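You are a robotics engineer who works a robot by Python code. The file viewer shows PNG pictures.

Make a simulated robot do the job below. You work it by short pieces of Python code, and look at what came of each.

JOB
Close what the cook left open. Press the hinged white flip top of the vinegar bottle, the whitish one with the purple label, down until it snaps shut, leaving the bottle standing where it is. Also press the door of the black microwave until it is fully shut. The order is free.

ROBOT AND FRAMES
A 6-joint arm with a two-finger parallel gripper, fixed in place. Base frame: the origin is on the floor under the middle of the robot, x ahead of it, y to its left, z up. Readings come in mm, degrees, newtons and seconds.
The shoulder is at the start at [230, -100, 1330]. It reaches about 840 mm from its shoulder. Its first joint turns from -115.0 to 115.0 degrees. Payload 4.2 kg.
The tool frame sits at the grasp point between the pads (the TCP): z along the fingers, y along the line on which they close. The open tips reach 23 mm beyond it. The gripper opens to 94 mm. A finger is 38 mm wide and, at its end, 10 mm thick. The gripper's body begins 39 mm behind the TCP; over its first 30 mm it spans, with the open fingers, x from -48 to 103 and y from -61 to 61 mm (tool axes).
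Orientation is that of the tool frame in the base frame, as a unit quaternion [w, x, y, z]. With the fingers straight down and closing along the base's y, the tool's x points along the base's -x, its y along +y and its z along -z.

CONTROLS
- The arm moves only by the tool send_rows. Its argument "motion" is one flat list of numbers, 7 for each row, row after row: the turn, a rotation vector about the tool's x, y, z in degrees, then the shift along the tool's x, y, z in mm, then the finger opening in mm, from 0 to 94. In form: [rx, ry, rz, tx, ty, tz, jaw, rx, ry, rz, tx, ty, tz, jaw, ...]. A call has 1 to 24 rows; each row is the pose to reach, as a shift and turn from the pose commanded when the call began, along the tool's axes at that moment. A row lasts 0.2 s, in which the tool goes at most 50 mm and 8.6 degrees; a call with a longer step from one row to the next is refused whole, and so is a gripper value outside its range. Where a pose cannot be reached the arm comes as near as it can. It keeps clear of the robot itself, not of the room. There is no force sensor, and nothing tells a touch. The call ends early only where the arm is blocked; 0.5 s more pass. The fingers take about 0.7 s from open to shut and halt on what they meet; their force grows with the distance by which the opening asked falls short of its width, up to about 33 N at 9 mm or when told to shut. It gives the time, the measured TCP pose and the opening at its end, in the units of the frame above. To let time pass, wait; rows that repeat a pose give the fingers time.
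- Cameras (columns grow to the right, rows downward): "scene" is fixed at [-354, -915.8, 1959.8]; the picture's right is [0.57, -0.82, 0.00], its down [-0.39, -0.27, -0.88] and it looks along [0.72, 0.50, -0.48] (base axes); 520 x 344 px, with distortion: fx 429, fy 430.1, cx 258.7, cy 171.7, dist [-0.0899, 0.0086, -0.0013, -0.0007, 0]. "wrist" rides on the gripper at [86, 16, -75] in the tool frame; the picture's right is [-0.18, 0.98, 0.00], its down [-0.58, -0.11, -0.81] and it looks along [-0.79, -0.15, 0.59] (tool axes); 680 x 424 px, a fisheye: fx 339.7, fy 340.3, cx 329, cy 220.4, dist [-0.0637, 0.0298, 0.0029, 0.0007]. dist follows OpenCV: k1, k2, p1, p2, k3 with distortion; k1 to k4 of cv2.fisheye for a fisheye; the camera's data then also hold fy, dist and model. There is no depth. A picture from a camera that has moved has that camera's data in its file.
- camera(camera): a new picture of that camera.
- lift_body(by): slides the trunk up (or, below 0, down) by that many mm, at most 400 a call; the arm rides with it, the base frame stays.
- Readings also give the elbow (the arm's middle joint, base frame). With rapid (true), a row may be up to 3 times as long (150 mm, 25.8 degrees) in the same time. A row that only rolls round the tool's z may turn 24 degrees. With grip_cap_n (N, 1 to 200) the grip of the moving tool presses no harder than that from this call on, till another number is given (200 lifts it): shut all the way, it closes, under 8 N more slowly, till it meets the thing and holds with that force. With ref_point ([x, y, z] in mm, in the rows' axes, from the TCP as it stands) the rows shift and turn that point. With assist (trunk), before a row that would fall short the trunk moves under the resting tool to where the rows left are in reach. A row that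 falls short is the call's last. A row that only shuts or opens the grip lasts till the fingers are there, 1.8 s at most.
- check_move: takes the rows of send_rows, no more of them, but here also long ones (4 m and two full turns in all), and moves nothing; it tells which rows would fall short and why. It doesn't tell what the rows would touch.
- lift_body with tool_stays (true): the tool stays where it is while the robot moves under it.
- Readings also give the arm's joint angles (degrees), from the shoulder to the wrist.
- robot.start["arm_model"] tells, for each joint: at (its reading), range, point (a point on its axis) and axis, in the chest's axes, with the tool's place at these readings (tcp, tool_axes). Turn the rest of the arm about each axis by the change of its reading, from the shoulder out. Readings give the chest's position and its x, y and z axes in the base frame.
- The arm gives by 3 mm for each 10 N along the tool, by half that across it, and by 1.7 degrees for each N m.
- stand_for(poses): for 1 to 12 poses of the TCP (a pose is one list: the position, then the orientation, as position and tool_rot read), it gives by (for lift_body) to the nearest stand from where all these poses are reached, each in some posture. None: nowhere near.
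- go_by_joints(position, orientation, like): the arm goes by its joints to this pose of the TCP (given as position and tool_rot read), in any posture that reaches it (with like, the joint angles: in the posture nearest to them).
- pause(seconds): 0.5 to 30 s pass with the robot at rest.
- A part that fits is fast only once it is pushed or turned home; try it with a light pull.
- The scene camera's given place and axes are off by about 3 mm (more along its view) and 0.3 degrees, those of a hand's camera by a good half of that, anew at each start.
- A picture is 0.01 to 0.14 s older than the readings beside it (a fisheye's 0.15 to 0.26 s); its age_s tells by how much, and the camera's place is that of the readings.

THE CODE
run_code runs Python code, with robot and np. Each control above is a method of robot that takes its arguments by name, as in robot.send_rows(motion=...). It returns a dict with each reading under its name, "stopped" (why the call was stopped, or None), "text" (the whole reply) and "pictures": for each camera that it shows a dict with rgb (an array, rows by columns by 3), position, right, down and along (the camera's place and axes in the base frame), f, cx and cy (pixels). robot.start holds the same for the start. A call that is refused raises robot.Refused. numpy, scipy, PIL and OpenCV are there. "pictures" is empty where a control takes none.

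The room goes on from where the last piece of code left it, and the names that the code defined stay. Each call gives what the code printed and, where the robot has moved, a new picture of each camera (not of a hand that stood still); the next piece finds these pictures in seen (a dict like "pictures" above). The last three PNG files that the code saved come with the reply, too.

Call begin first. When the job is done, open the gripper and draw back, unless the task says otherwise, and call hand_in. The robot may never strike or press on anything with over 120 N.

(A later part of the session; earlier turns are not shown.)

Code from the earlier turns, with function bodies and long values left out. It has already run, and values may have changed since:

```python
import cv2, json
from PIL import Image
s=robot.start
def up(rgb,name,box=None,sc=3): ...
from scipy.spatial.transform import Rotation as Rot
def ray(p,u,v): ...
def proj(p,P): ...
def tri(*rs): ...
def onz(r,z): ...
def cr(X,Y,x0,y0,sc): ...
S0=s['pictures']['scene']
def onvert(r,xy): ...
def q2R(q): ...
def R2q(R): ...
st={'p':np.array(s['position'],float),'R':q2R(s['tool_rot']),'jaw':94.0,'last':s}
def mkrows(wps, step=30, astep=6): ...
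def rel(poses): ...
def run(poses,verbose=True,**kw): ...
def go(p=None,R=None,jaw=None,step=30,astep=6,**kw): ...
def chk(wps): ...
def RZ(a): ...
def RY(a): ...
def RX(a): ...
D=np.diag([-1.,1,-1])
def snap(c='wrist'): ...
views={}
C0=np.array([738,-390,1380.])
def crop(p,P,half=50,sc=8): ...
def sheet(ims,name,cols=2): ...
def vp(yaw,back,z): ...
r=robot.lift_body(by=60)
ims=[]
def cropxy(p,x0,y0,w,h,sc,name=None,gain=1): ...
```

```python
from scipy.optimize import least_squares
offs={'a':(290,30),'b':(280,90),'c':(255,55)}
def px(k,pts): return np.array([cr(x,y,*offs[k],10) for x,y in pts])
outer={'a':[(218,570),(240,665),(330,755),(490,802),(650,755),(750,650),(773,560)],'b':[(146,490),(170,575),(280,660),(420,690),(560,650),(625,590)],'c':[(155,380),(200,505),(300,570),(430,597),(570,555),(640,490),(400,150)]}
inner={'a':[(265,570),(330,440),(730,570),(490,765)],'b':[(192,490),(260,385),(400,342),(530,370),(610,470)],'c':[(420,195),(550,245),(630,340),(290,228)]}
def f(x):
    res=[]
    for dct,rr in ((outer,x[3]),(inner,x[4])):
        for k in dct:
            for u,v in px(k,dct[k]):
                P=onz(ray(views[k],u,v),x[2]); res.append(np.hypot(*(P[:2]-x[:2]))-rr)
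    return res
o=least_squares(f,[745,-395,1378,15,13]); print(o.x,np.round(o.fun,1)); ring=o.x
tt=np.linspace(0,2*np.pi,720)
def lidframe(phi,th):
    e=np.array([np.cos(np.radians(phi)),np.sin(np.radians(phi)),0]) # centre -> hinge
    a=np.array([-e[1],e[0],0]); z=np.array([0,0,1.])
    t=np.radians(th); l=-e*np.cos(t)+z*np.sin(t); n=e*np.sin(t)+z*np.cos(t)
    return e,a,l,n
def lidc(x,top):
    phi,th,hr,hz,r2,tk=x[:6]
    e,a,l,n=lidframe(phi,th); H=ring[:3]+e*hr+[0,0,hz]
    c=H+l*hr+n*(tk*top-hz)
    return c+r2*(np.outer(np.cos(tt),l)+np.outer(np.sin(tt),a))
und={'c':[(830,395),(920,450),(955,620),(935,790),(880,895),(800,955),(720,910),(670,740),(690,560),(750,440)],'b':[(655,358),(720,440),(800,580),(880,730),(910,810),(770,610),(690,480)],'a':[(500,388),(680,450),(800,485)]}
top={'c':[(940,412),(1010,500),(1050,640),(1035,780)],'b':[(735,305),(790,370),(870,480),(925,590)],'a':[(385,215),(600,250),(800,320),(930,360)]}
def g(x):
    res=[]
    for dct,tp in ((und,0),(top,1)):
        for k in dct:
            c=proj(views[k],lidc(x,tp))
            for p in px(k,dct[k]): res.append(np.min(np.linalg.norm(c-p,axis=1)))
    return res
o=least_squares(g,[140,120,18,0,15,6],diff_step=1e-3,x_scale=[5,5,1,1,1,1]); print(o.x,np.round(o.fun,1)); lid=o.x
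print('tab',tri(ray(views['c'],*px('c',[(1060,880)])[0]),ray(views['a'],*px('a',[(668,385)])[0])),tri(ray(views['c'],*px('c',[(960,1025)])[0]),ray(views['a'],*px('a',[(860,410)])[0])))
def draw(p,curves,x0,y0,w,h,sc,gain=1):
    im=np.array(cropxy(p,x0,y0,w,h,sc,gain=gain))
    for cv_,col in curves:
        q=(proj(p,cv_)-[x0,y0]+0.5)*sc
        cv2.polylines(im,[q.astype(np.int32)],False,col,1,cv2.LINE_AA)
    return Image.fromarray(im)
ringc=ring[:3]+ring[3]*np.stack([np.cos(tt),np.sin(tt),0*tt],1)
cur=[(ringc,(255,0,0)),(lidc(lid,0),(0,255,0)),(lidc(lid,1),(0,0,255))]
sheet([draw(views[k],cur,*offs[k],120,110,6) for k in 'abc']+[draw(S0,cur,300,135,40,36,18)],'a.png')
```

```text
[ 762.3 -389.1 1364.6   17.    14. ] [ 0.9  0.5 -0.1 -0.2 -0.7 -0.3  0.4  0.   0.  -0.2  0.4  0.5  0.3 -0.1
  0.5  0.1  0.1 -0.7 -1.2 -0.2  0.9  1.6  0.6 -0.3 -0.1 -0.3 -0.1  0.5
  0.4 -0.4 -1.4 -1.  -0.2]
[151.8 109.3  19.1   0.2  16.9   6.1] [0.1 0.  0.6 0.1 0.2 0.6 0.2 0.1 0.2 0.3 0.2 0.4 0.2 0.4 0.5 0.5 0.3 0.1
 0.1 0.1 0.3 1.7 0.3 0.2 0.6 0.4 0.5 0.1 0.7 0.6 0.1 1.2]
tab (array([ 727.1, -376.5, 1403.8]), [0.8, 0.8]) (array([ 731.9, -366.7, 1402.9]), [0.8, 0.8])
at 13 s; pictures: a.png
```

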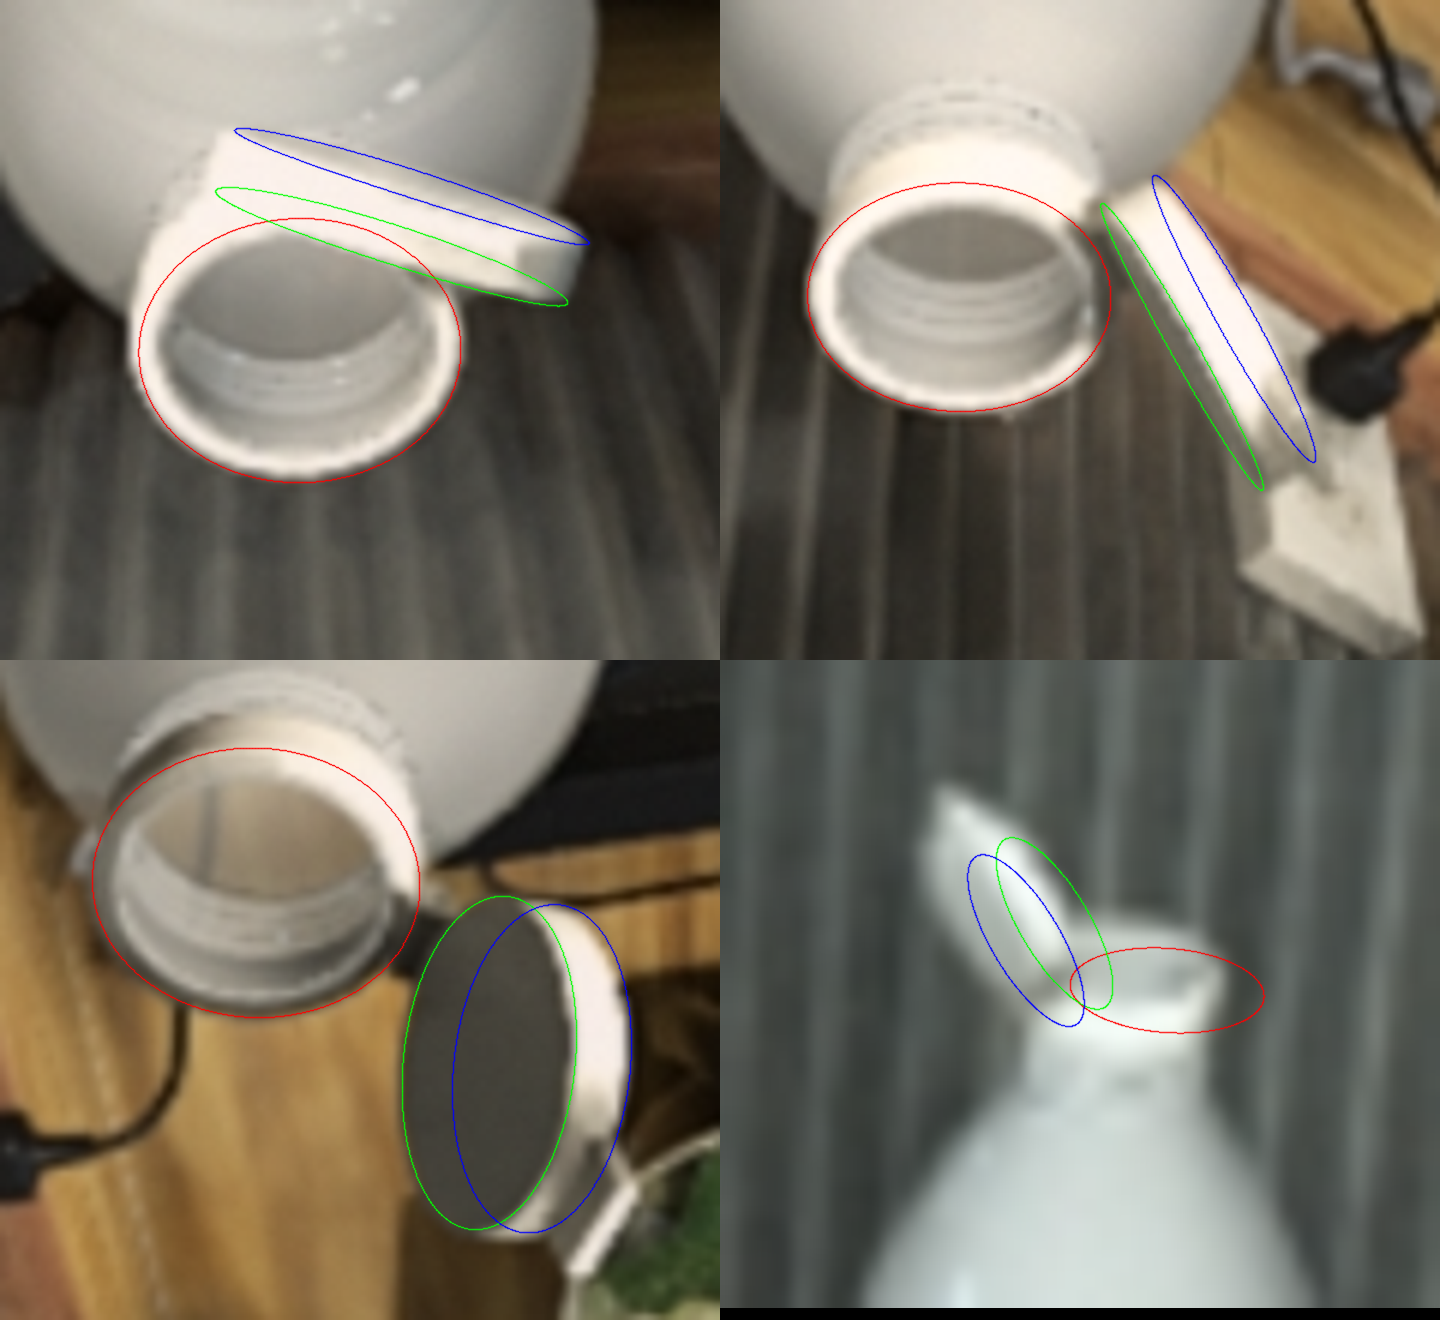

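```python
phi=lid[0]; e,ax,_,_=lidframe(phi,0); Hn=ring[:3]+e*lid[2]
Rb=RZ(phi-90)@D; print(Rb[:,1],e,Hn)
def tcp(sc,zc): # leading lower corner of the closed fingertips in the hinge plane
    return Hn-e*(sc-10)+np.array([0,0,zc+23])
chk([(tcp(-32,80),Rb,0),(tcp(-32,27),Rb,0),(tcp(0,27),Rb,0),(tcp(30,15),Rb,0),(tcp(32,-8),Rb,0)])
go(tcp(-32,80),Rb,0,step=15); robot.pause(seconds=0.6)
views['d']=snap()
cur=[(ringc,(255,0,0)),(lidc(lid,0),(0,255,0)),(lidc(lid,1),(0,0,255))]
def tipbox(r=None):
    r=r or st['last']; p=np.array(r['position']);R=q2R(r['tool_rot'])
    return np.array([p+R@np.array(v) for v in [(19,10,23),(19,-10,23),(-19,-10,23),(-19,10,23),(19,10,23),(19,10,0)]])
draw(views['d'],cur+[(tipbox(),(255,255,0))],200,40,260,240,4.5).save('a.png')
```

```text
[-0.9  0.5  0. ] [-0.9  0.5  0. ] [ 745.5 -380.1 1364.6]
every row is in reach
t 14.1 pos [ 709.  -360.1 1466.8] err [ 0.5  0.1 -0.8] rot err [-0.2 -0.1 -0.2] gap 0.1 J [28.6, 35.2, 0.0, 63.3, 0.1, 81.3, -90.4] elbow [430.7, -208.0, 1652.7]
at 15 s; pictures: scene, wrist, a.png
```

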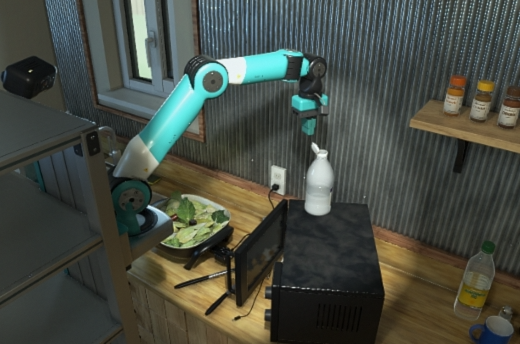

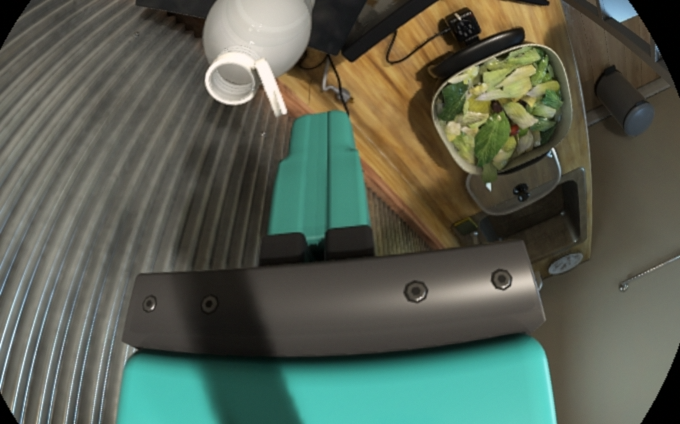

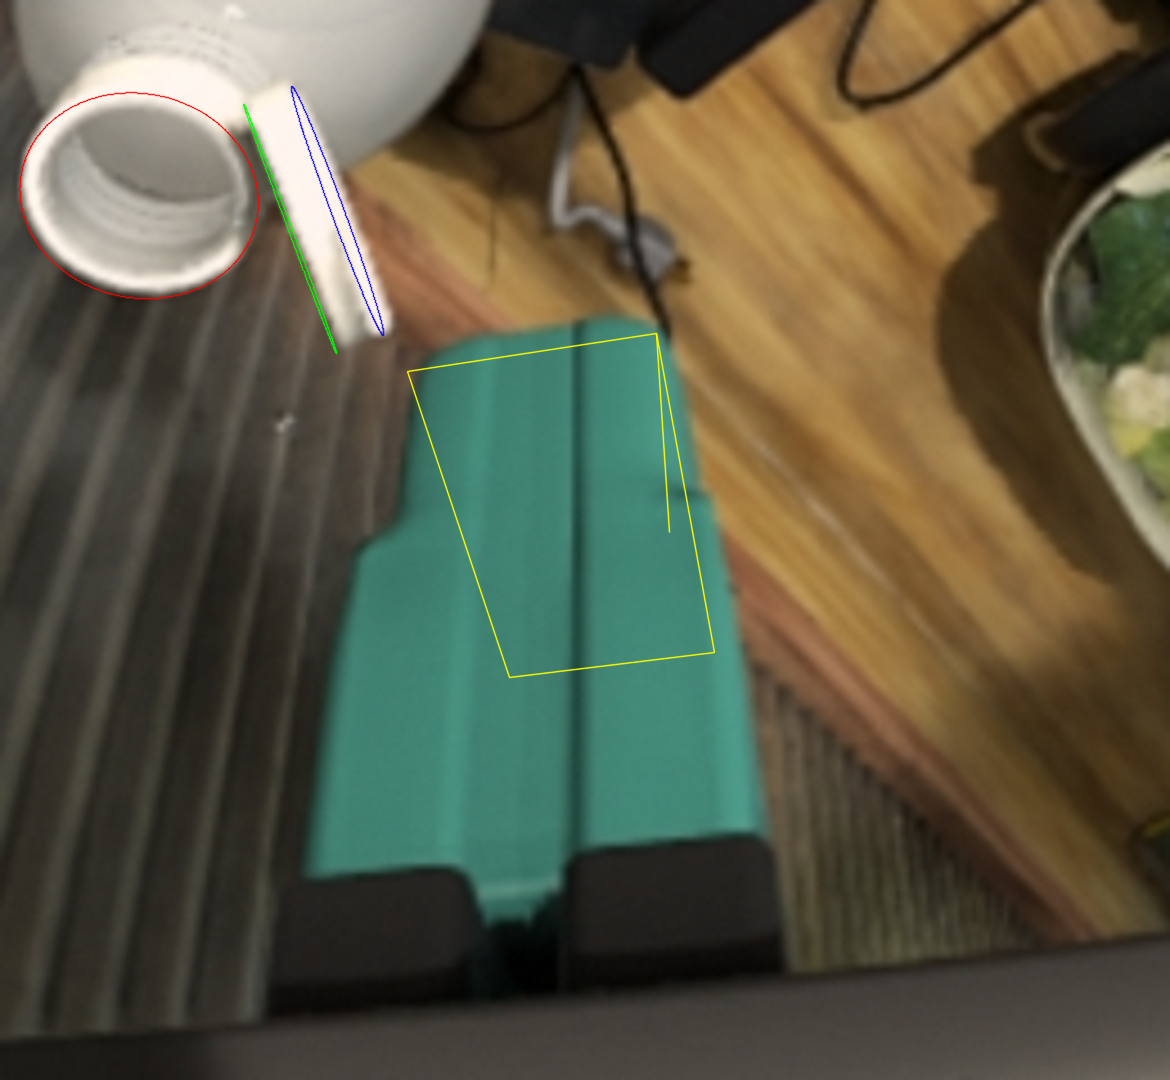

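```python
def corner(th,d):
    t=np.radians(th); return d*np.cos(t)-6*np.sin(t), d*np.sin(t)+6*np.cos(t)
def look(th=None,name='a.png',box=(220,50,220,200),sc=5):
    p=snap(); x=lid.copy()
    cur=[(ringc,(255,0,0))]
    if th is not None:
        x[1]=th; cur+=[(lidc(x,0),(0,255,0)),(lidc(x,1),(0,0,255))]
    draw(p,cur,*box,sc).save(name); return p
go(tcp(-32,27),step=8); robot.pause(seconds=0.5)
look(lid[1],'a.png')
go(tcp(*corner(85,27)),step=2); robot.pause(seconds=0.5)
look(85,'b.png');
```

```text
t 16.5 pos [ 708.3 -361.2 1415.2] err [-0.2 -1.   0.6] rot err [-0.1 -0.1  0.2] gap 0.1 J [28.6, 36.5, 0.0, 70.7, 0.0, 72.7, -90.5] elbow [438.3, -214.1, 1650.0]
t 20.2 pos [ 732.2 -375.1 1415. ] err [-1.3 -1.4  0. ] rot err [-0.1 -0.1  0.2] gap 0.1 J [28.6, 42.1, 0.0, 60.6, 0.0, 77.1, -90.5] elbow [459.8, -226.7, 1625.5]
at 21 s; pictures: scene, wrist, a.png, b.png
```

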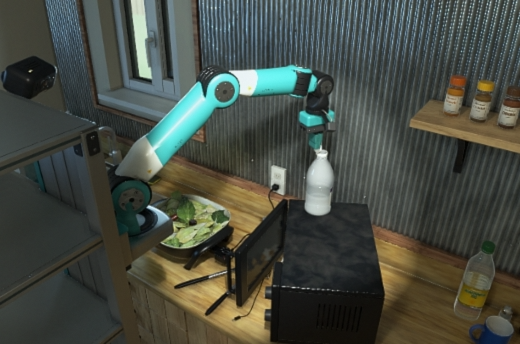

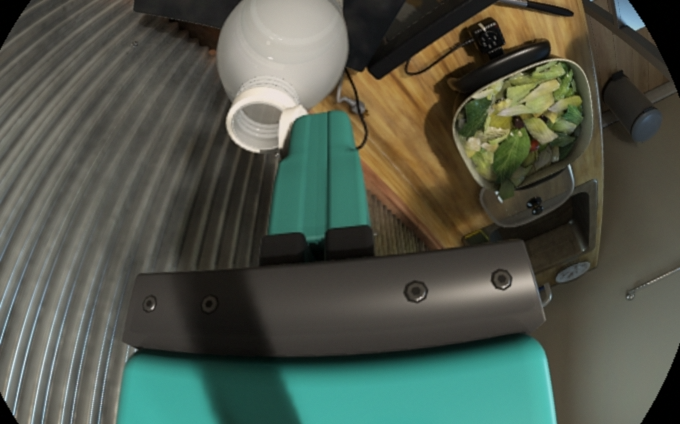

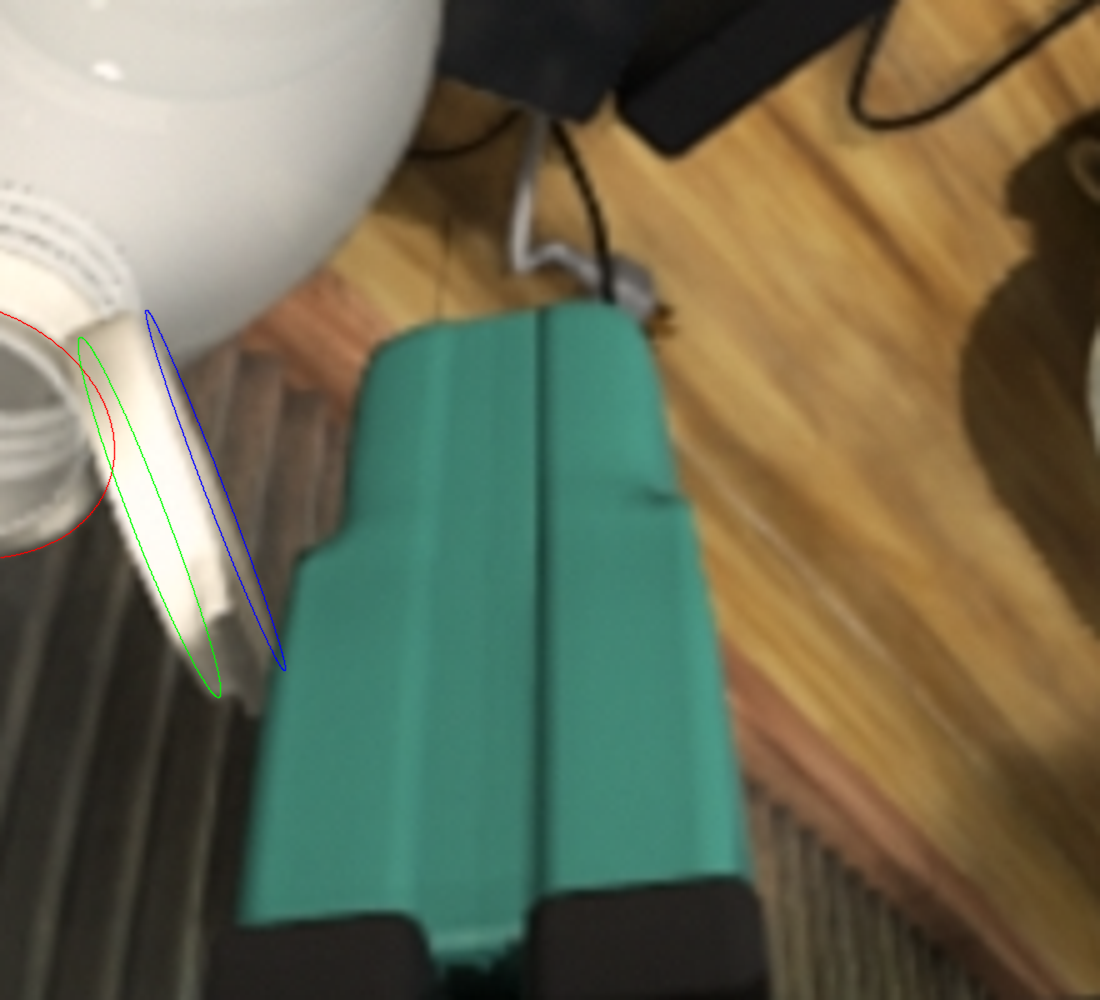

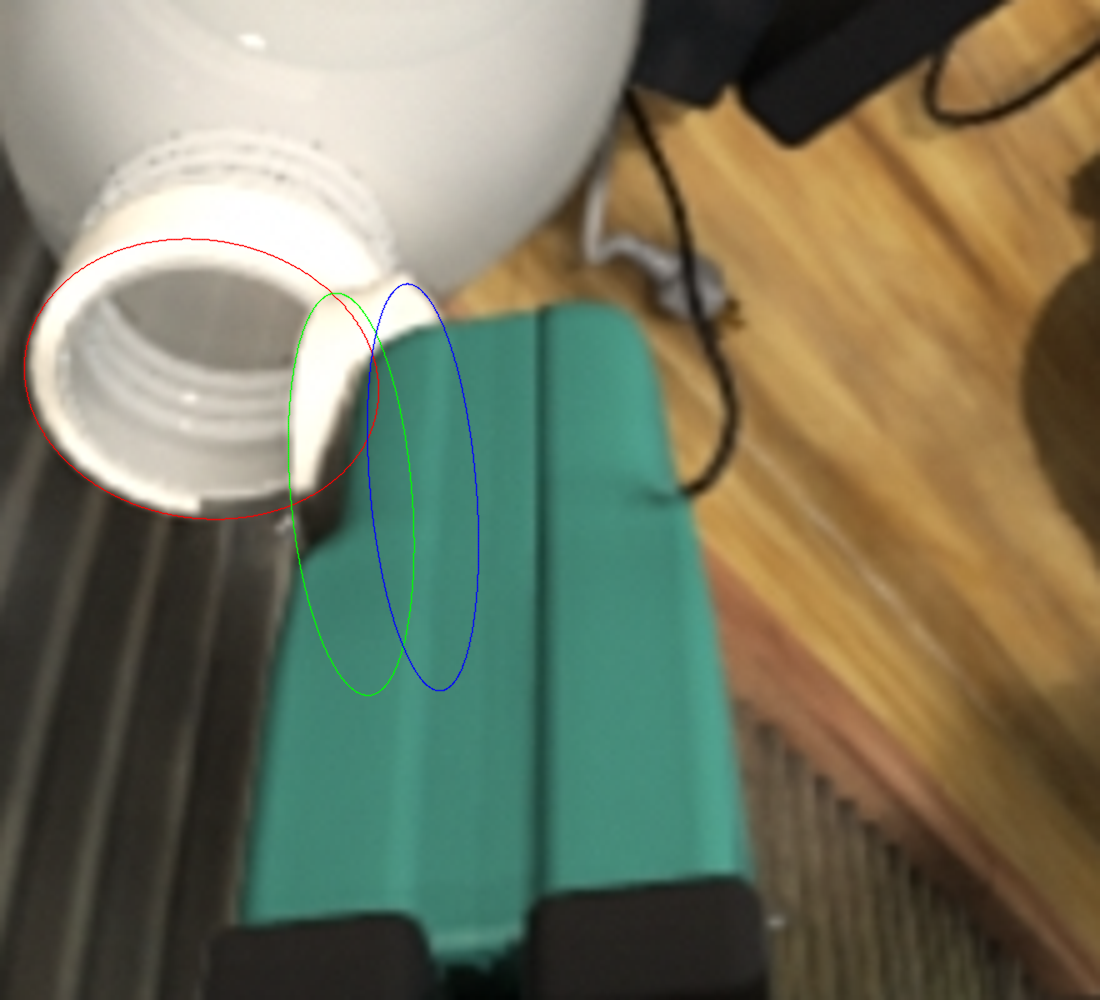

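```python
run(mkrows([(tcp(*corner(t,27)),None,None) for t in range(80,49,-5)],step=2.5)); robot.pause(seconds=0.5)
look(50,'a.png',(200,50,220,200))
run(mkrows([(tcp(*corner(t,d)),None,None) for t,d in zip(range(45,19,-5),[27.5,28,29,30,31,32])],step=2)); robot.pause(seconds=0.5)
look(20,'b.png',(200,50,220,200));
```

```text
t 22.7 pos [ 747.  -382.6 1410.9] err [-1.  -1.2 -1.2] rot err [-0.1 -0.1  0.2] gap 0.1 J [28.5, 46.2, 0.0, 53.7, 0.0, 80.0, -90.4] elbow [473.7, -232.9, 1606.4]
t 25.9 pos [ 762.4 -390.  1403.5] err [ 1.  -1.4 -0.7] rot err [-0.1 -0.1  0.2] gap 0.1 J [28.5, 50.4, 0.0, 47.1, 0.0, 82.4, -90.4] elbow [487.0, -239.1, 1585.5]
at 26 s; pictures: scene, wrist, a.png, b.png
```

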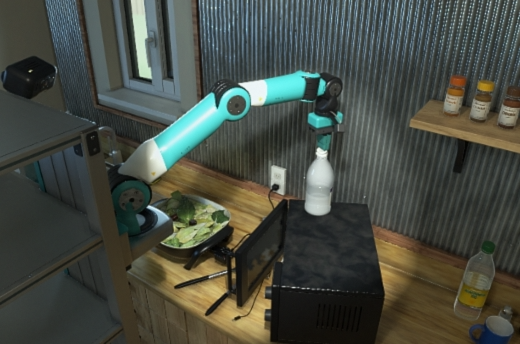

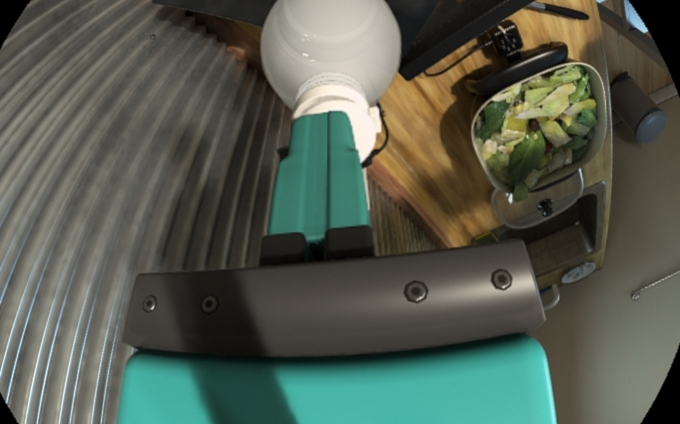

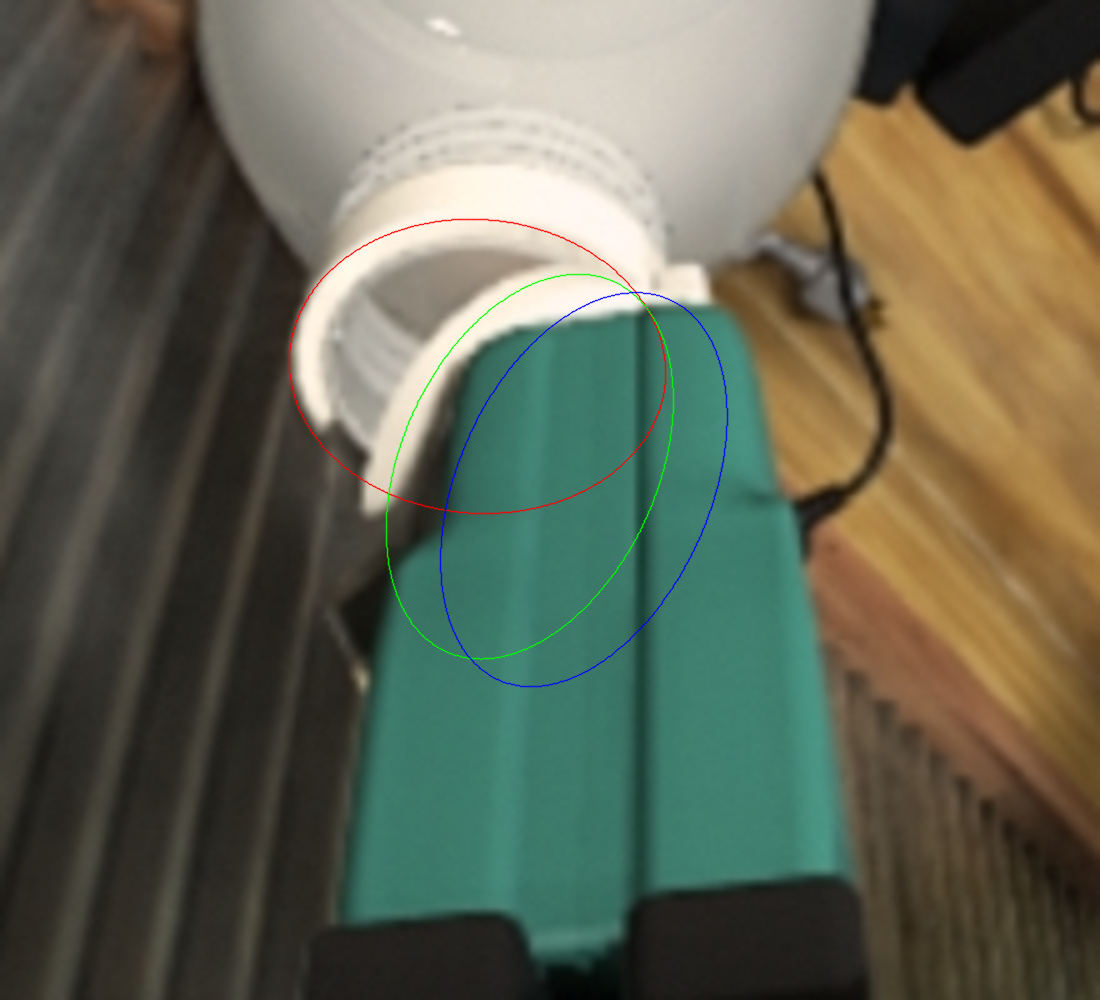

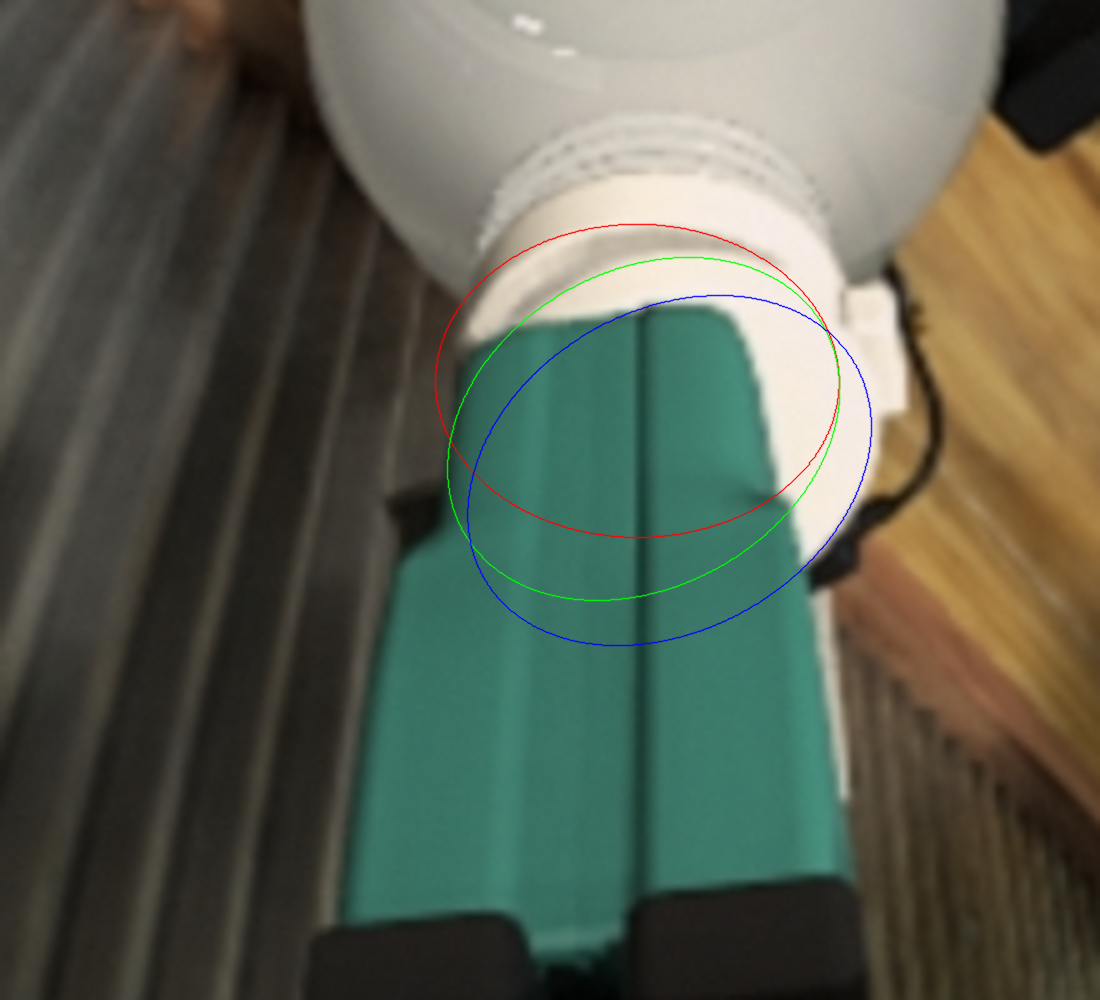

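```python
go(tcp(32,12),step=1.5,verbose=False)
ims=[]
for zc in [10,8,6,4,2,0]:
    r=go(tcp(32,zc),step=1,verbose=False); r=robot.pause(seconds=0.5)
    print(zc,np.array(r['position']),np.array(r['position'])-st['p'])
    p=snap(); ims.append(cropxy(p,275,60,120,100,4.5))
sheet(ims,'a.png',3)
```

```text
10 [ 764.7 -390.8 1397.3] [-0.2 -0.3 -0.3]
8 [ 764.9 -391.  1395.3] [-0.  -0.5 -0.3]
6 [ 764.9 -391.  1395.2] [-0.  -0.5  1.6]
4 [ 764.9 -391.  1395.2] [-0.  -0.5  3.6]
2 [ 764.8 -391.  1395.2] [-0.1 -0.5  5.6]
0 [ 764.8 -391.  1395.1] [-0.1 -0.5  7.5]
at 34 s; pictures: scene, wrist, a.png
```

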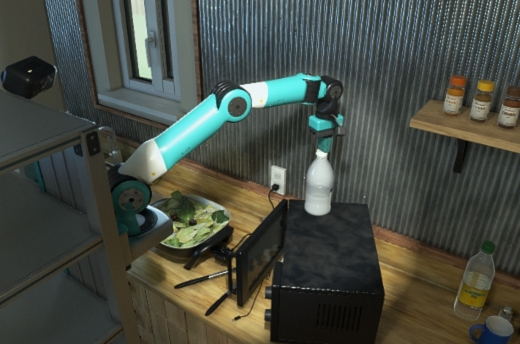

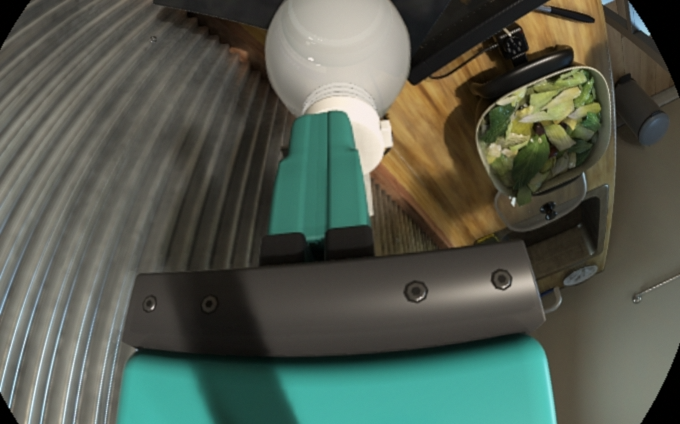

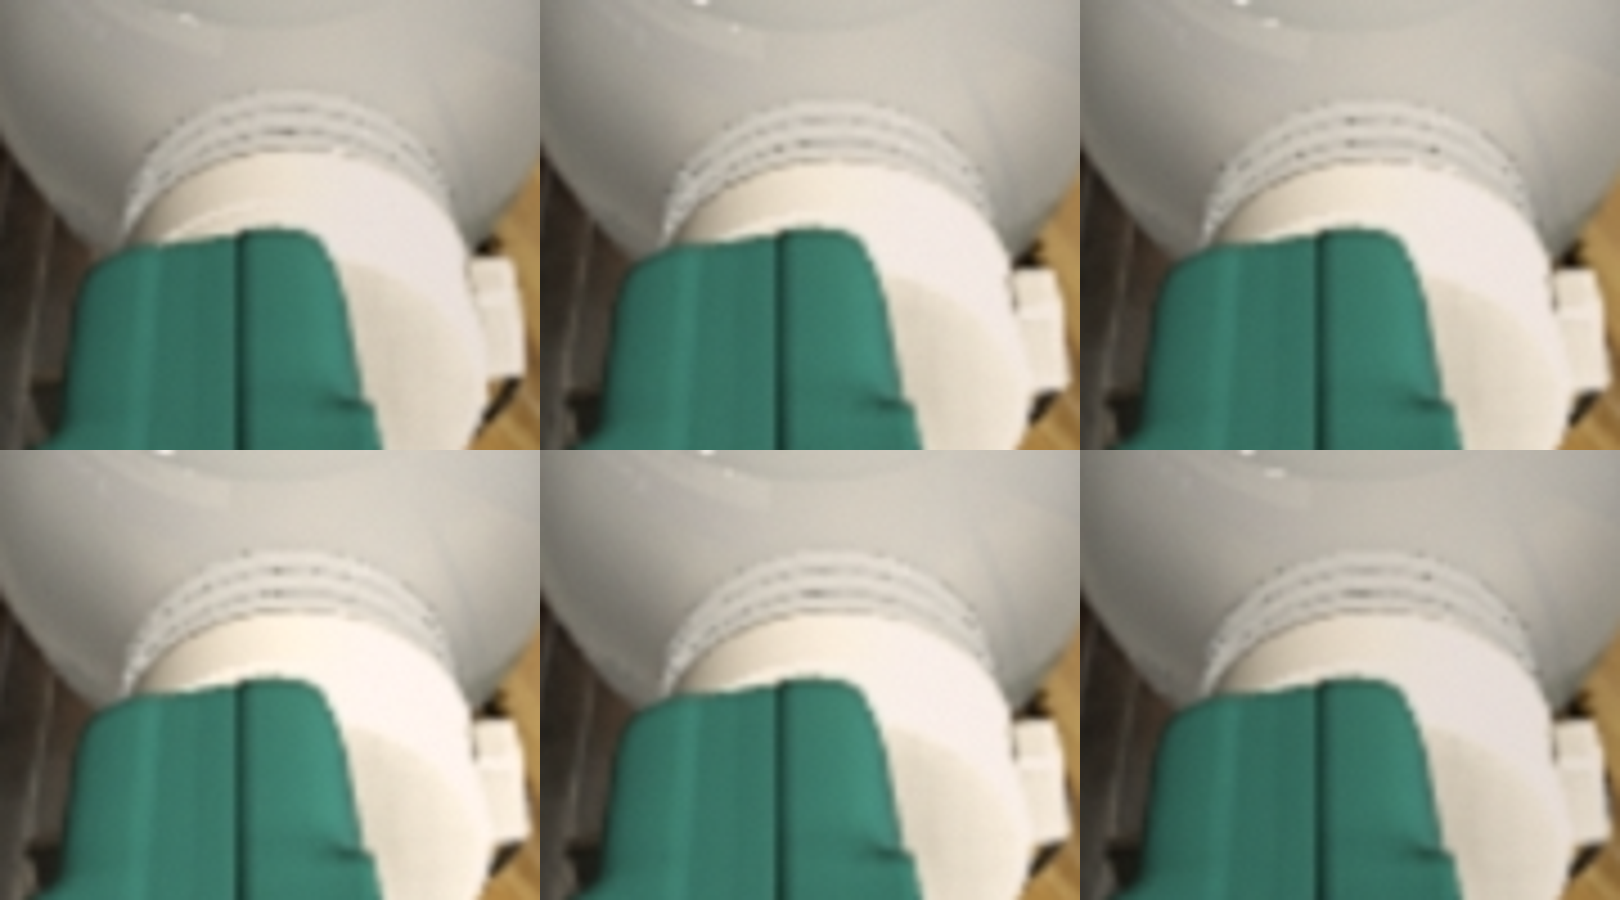

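```python
for zc in [-1.5,-3]:
    r=go(tcp(32,zc),step=1,verbose=False); r=robot.pause(seconds=0.5)
    print(zc,np.array(r['position']),np.array(r['position'])-st['p'])
go(tcp(32,12),step=2); go(tcp(32,45),step=8); robot.pause(seconds=0.5)
p=snap(); views['e']=p
cropxy(p,270,20,130,110,9,'a.png')
```

```text
-1.5 [ 764.7 -390.9 1395.1] [-0.2 -0.4  9. ]
-3 [ 764.7 -390.9 1395.1] [-0.2 -0.4 10.5]
t 38.4 pos [ 764.7 -391.5 1399.3] err [-0.2 -1.  -0.3] rot err [-0.  -0.2  0.1] gap 0.1 J [28.6, 51.4, 0.0, 46.0, 0.0, 82.5, -90.5] elbow [491.2, -243.2, 1582.2]
t 39.9 pos [ 765.5 -391.7 1431.8] err [ 0.6 -1.2 -0.8] rot err [-0.  -0.2  0.1] gap 0.1 J [28.6, 52.3, 0.0, 38.2, -0.1, 89.4, -90.4] elbow [492.8, -245.1, 1574.9]
at 40 s; pictures: scene, wrist, a.png
```

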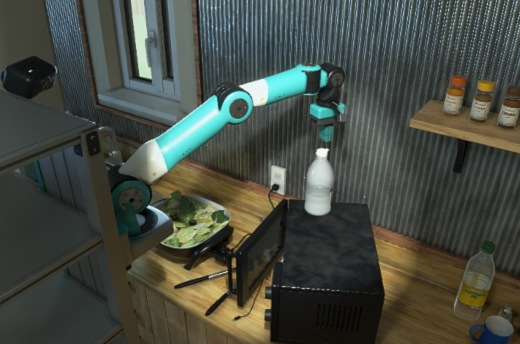

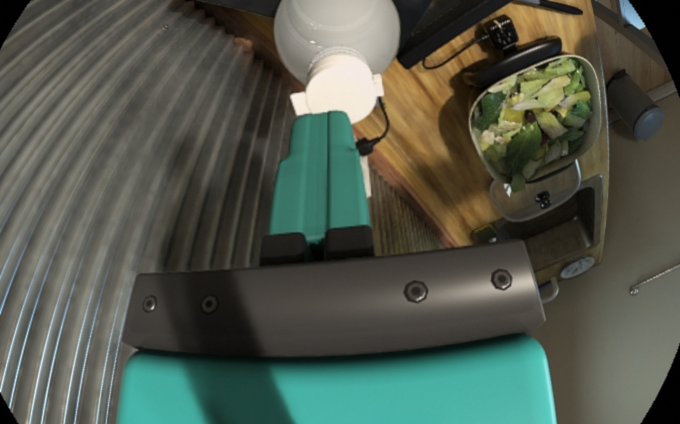

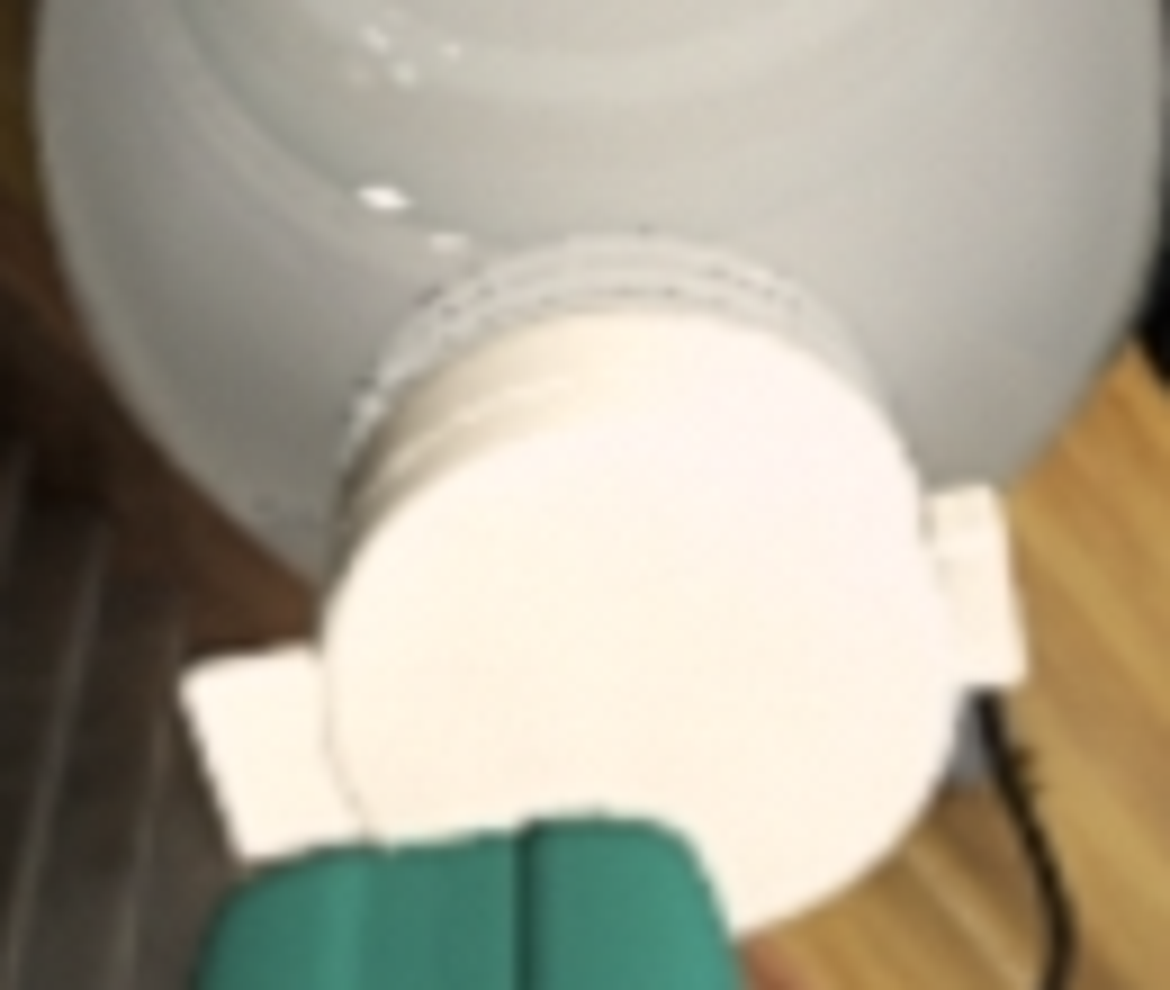

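```python
def sidepose(yaw,pitch,back,z):
    R=RZ(yaw)@RY(-pitch)@D
    return np.array([ring[0],ring[1],z])-RZ(yaw)@np.array([back,0,0]),R,94
for yaw in (61.8,50,40):
    for pitch in (40,):
        P=sidepose(yaw,pitch,50,1368); print(yaw,pitch,P[0],P[1][:,2])
        chk([(sidepose(yaw,0,60,1440)),sidepose(yaw,pitch,70,1440),sidepose(yaw,pitch,70,1368),P])
```

```text
61.8 40 [ 738.7 -433.2 1368. ] [ 0.3  0.6 -0.8]
would fall short: row 2, 3, 4 (row 2: joint 3 at its end (1 is at the shoulder); short by 7.0 mm and 29.0 degrees; no clear posture reaches the last pose from here; it does with the tool turned by [-5.0, -10.0, -10.0] degrees about the base axes; with assist the robot looks for a place from which the rows are in reach)
50 40 [ 730.2 -427.4 1368. ] [ 0.4  0.5 -0.8]
would fall short: row 2, 3, 4 (row 2: joint 5 at its end (1 is at the shoulder); short by 5.0 mm and 18.0 degrees; no clear posture reaches the last pose from here; it does with the tool turned by [-7.0, -9.0, -10.0] degrees about the base axes; with assist the robot looks for a place from which the rows are in reach)
40 40 [ 724.  -421.3 1368. ] [ 0.5  0.4 -0.8]
would fall short: row 2, 3, 4 (row 2: joint 4, 5 at its end (1 is at the shoulder); short by 4.0 mm and 14.0 degrees; another posture of the arm reaches the last pose; with assist the robot looks for a place from which the rows are in reach)
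at 40 s; pictures: scene, wrist
```

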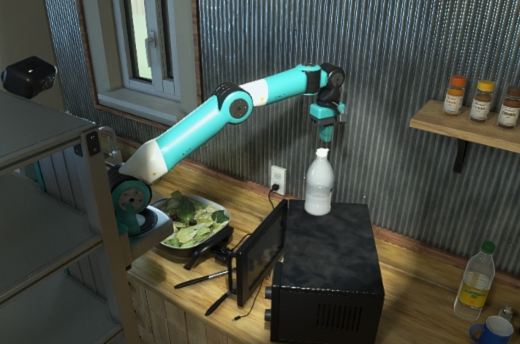

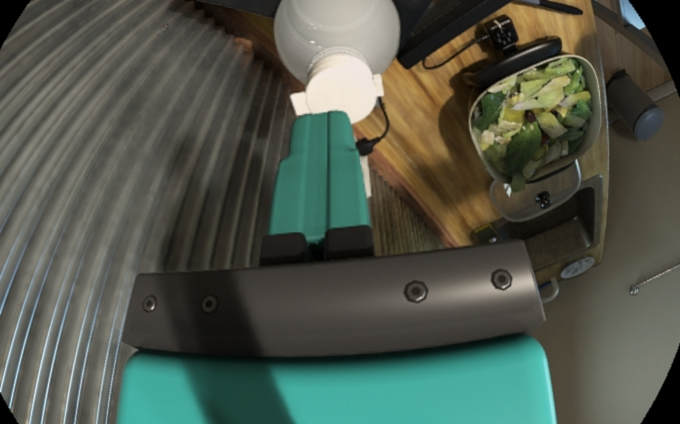

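```python
AM=s['arm_model']; JI=[0,1,3,4,5,6]
def fk(q,chest):
    R=np.eye(3);t=np.zeros(3);pts=[]
    for i,qi in zip(JI,q):
        a=np.array(AM['axis'][i]);a=a/np.linalg.norm(a);p=np.array(AM['point'][i])
        pts.append(R@p+t+chest)
        Ri=Rot.from_rotvec(a*np.radians(qi-AM['at'][i])).as_matrix()
        t=R@(p-Ri@p)+t; R=R@Ri
    return R@np.array(AM['tcp'])+t+chest,R@np.array(AM['tool_axes']).T,pts
lo=np.array([AM['range'][i][0] for i in JI]);hi=np.array([AM['range'][i][1] for i in JI])
def qnow(): return np.array(st['last']['joint angles'])[JI]
def chestnow(): return np.array(st['last']['chest position'])
def ik(p,R,q0=None,chest=None):
    q0=qnow() if q0 is None else q0; chest=chestnow() if chest is None else chest
    def f(q):
        a,b,_=fk(q,chest); return np.r_[a-p,200*Rot.from_matrix(b@R.T).as_rotvec()]
    o=least_squares(f,np.clip(q0,lo+.01,hi-.01),bounds=(lo,hi)); return o.x,np.linalg.norm(o.fun)
print(fk(qnow(),chestnow())[:2],st['last']['position'])
p=views['e'];R=q2R(st['last']['tool_rot'])
camT=R.T@(p['position']-np.array(st['last']['position'])); print(camT)
camA=[R.T@p[k] for k in ('right','down','along')]
for uv in [(590,300),(600,340),(590,380),(90,300),(80,340),(90,380),(420,235),(480,230),(200,255)]:
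    d=R.T@ray(p,*uv)[1]; print(uv,np.round(d*100),'below horizon',np.degrees(np.arcsin(d[2])).round(1),'az',np.degrees(np.arctan2(d[1],-d[0])).round(1))
for yaw in (10,20,30,40,61.8):
  for pitch in (15,25,35):
    P=sidepose(yaw,pitch,50,1368); print(yaw,pitch,*ik(P[0],P[1]))
```

```text
(array([ 766.1, -391.8, 1431.5]), array([[-0.5, -0.9,  0. ],
       [-0.9,  0.5, -0. ],
       [ 0. , -0. , -1. ]])) [765.5, -391.7, 1431.8]
[ 86.8  15.6 -74.3]
(590, 300) [-79.  57.  23.] below horizon 13.1 az 35.6
(600, 340) [-81.  58.  11.] below horizon 6.4 az 35.4
(590, 380) [-84.  54.   2.] below horizon 0.9 az 32.4
(90, 300) [-58. -78.  25.] below horizon 14.7 az -53.3
(80, 340) [-59. -79.  14.] below horizon 7.9 az -53.2
(90, 380) [-64. -77.   4.] below horizon 2.2 az -50.3
(420, 235) [-84.  11.  53.] below horizon 32.3 az 7.7
(480, 230) [-81.  29.  51.] below horizon 30.6 az 19.7
(200, 255) [-72. -52.  47.] below horizon 27.7 az -35.6
10 15 [ 37.5  37.7  78.9 -17.9  51.7 -32.2] 5.780194043773518e-12
10 25 [ 40.9  35.7  85.1 -25.3  39.9 -31.2] 8.190878901136941e-13
10 35 [ 44.2  34.8  90.6 -31.9  28.3 -32.2] 5.899676162253311e-13
20 15 [ 39.2  40.3  74.3 -23.   55.4 -39.1] 6.319460692415479e-13
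20 25 [ 43.1  39.2  79.1 -32.2  45.  -36.7] 1.4443111734194027e-12
20 35 [ 46.6  39.   83.3 -39.9  34.8 -36.7] 2.656612121675134e-13
30 15 [ 40.7  43.6  68.4 -29.   59.7 -44.5] 1.2569564420354966e-12
30 25 [ 44.8  43.7  71.1 -40.4  51.  -39.9] 1.223807706838468e-13
30 35 [ 48.4  44.4  73.5 -49.2  42.1 -38.2] 7.866071404003149e-13
40 15 [ 42.   47.9  60.4 -37.2  64.9 -47.2] 3.063076355425939e-13
40 25 [ 46.3  50.1  59.2 -52.5  57.9 -38.1] 1.838245755392121e-13
40 35 [ 49.8  52.4  58.3 -63.   49.9 -33.4] 1.5501445655087964e-13
61.8 15 [ 43.2  57.3  42.7 -56.   73.4 -49.8] 14.582810220259871
61.8 25 [ 46.8  59.6  40.8 -70.7  65.1 -38.8] 26.446366406262516
61.8 35 [ 49.8  63.1  37.1 -82.   56.3 -30.2] 35.120064117697524
at 40 s; pictures: none, as the robot has not moved
```

```python
def simpath(poses,chest=None,every=1):
    q=qnow(); out=[]
    for p,R,j in poses:
        q2,err=ik(p,R,q,chest); out.append((q2,err,np.abs(q2-q).max())); q=q2
    print('max err',max(o[1] for o in out).round(1),'max step',max(o[2] for o in out).round(1),'qmin',np.min([o[0] for o in out],0),'qmax',np.max([o[0] for o in out],0))
    return out
w=[(np.array([680,-410,1440.]),Rb,0),(sidepose(32,0,110,1425)),sidepose(32,36,100,1415),sidepose(32,36,90,1357),sidepose(32,36,50,1357)]
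poses=mkrows(w,20,4); o=simpath(poses)
if max(x[1] for x in o)<1:
    run(poses); robot.pause(seconds=0.5); p=snap(); views['s1']=p
    im,x0,y0=crop(p,ring[:3],60,9); im.save('a.png'); print(x0,y0,p['position'])
```

```text
max err 0.0 max step 13.2 qmin [ 29.7  36.1  46.6 -61.8  41.6 -96.4] qmax [ 55.1  47.7  75.4  -0.   85.7 -32.2]
t 46.9 pos [ 719.5 -416.4 1357.3] err [-0.4 -0.8  0.3] rot err [ 0.1  0.4 -0.3] gap 94.2 J [48.9, 46.6, 0.0, 72.1, -50.8, 41.9, -39.3] elbow [413.7, -310.5, 1604.9]
290 161 [ 614.4 -463.9 1366. ]
at 47 s; pictures: scene, wrist, a.png
```

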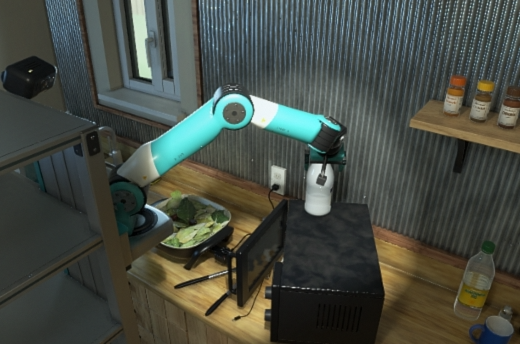

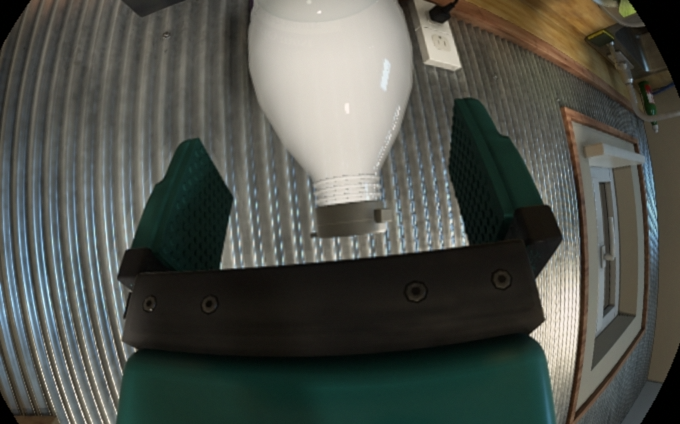

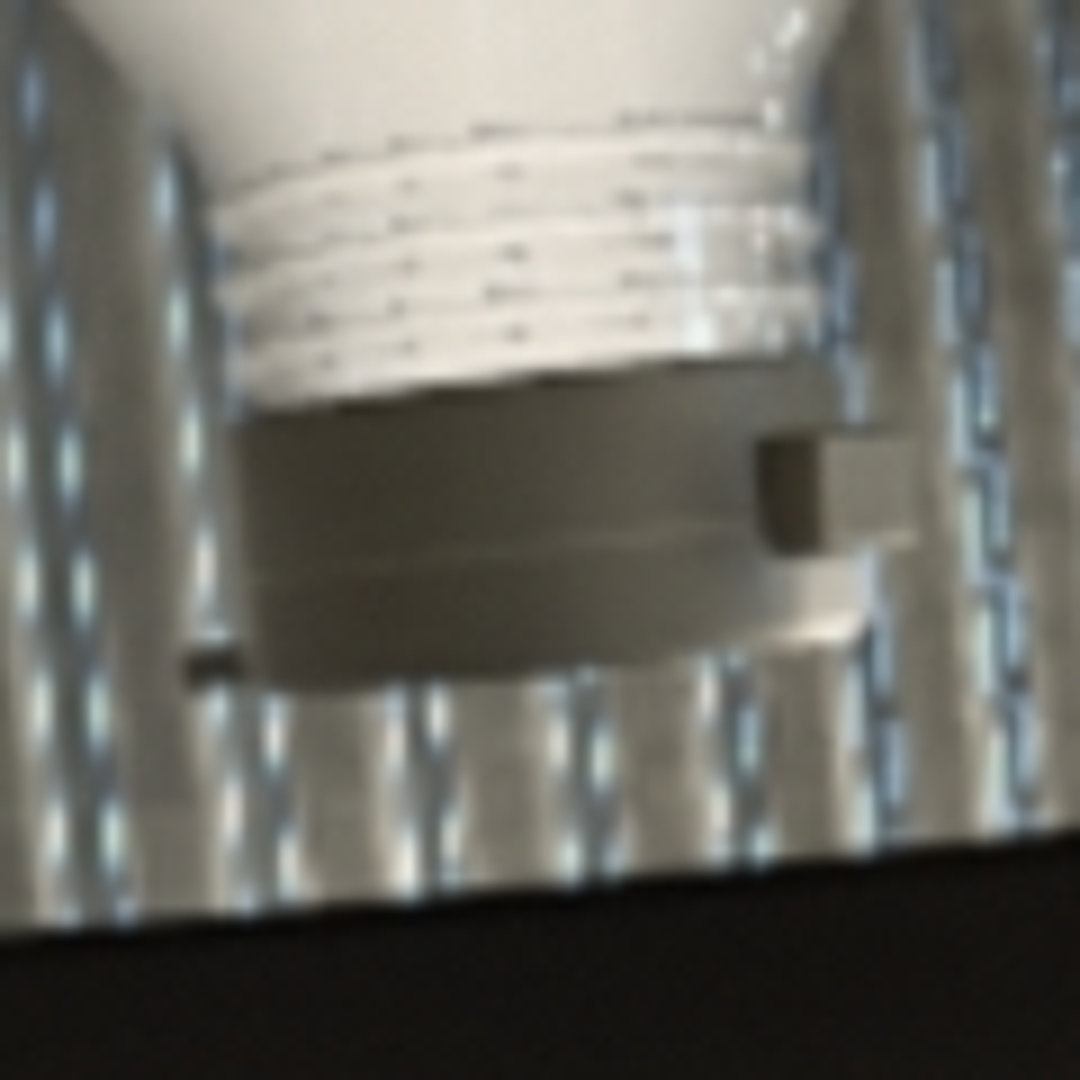

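```python
def rect(p,O,U,V,w,h,ppm,gain=1,gamma=1):
    # image on plane O + u*U + v*V ; v up
    us=(np.arange(int(w*ppm))-w*ppm/2)/ppm; vs=-(np.arange(int(h*ppm))-h*ppm/2)/ppm
    uu,vv=np.meshgrid(us,vs); P=np.array(O)+uu[...,None]*np.array(U)+vv[...,None]*np.array(V)
    q=proj(p,P.reshape(-1,3)).reshape(uu.shape+(2,)).astype(np.float32)
    im=cv2.remap(p['rgb'],q[...,0],q[...,1],cv2.INTER_CUBIC)
    return (np.clip((im/255.)**gamma*gain,0,1)*255).astype(np.uint8)
p=views['s1']; d=ring[:3]-p['position']; d[2]=0; d/=np.linalg.norm(d); U=np.array([d[1],-d[0],0])
acc=[p['rgb'].astype(float)]+[snap()['rgb'].astype(float) for _ in range(3)]
p2=dict(p); p2['rgb']=np.mean(acc,0).astype(np.uint8)
im=rect(p2,ring[:3],U,[0,0,1],56,32,24,gain=2.0)
for k in range(-3,4):
    y=int(16*24-k*4*24); cv2.line(im,(0,y),(90,y),(255,0,0),1); cv2.line(im,(im.shape[1]-90,y),(im.shape[1],y),(255,0,0),1)
Image.fromarray(im).save('a.png')
```

```text
at 47 s; pictures: a.png
```

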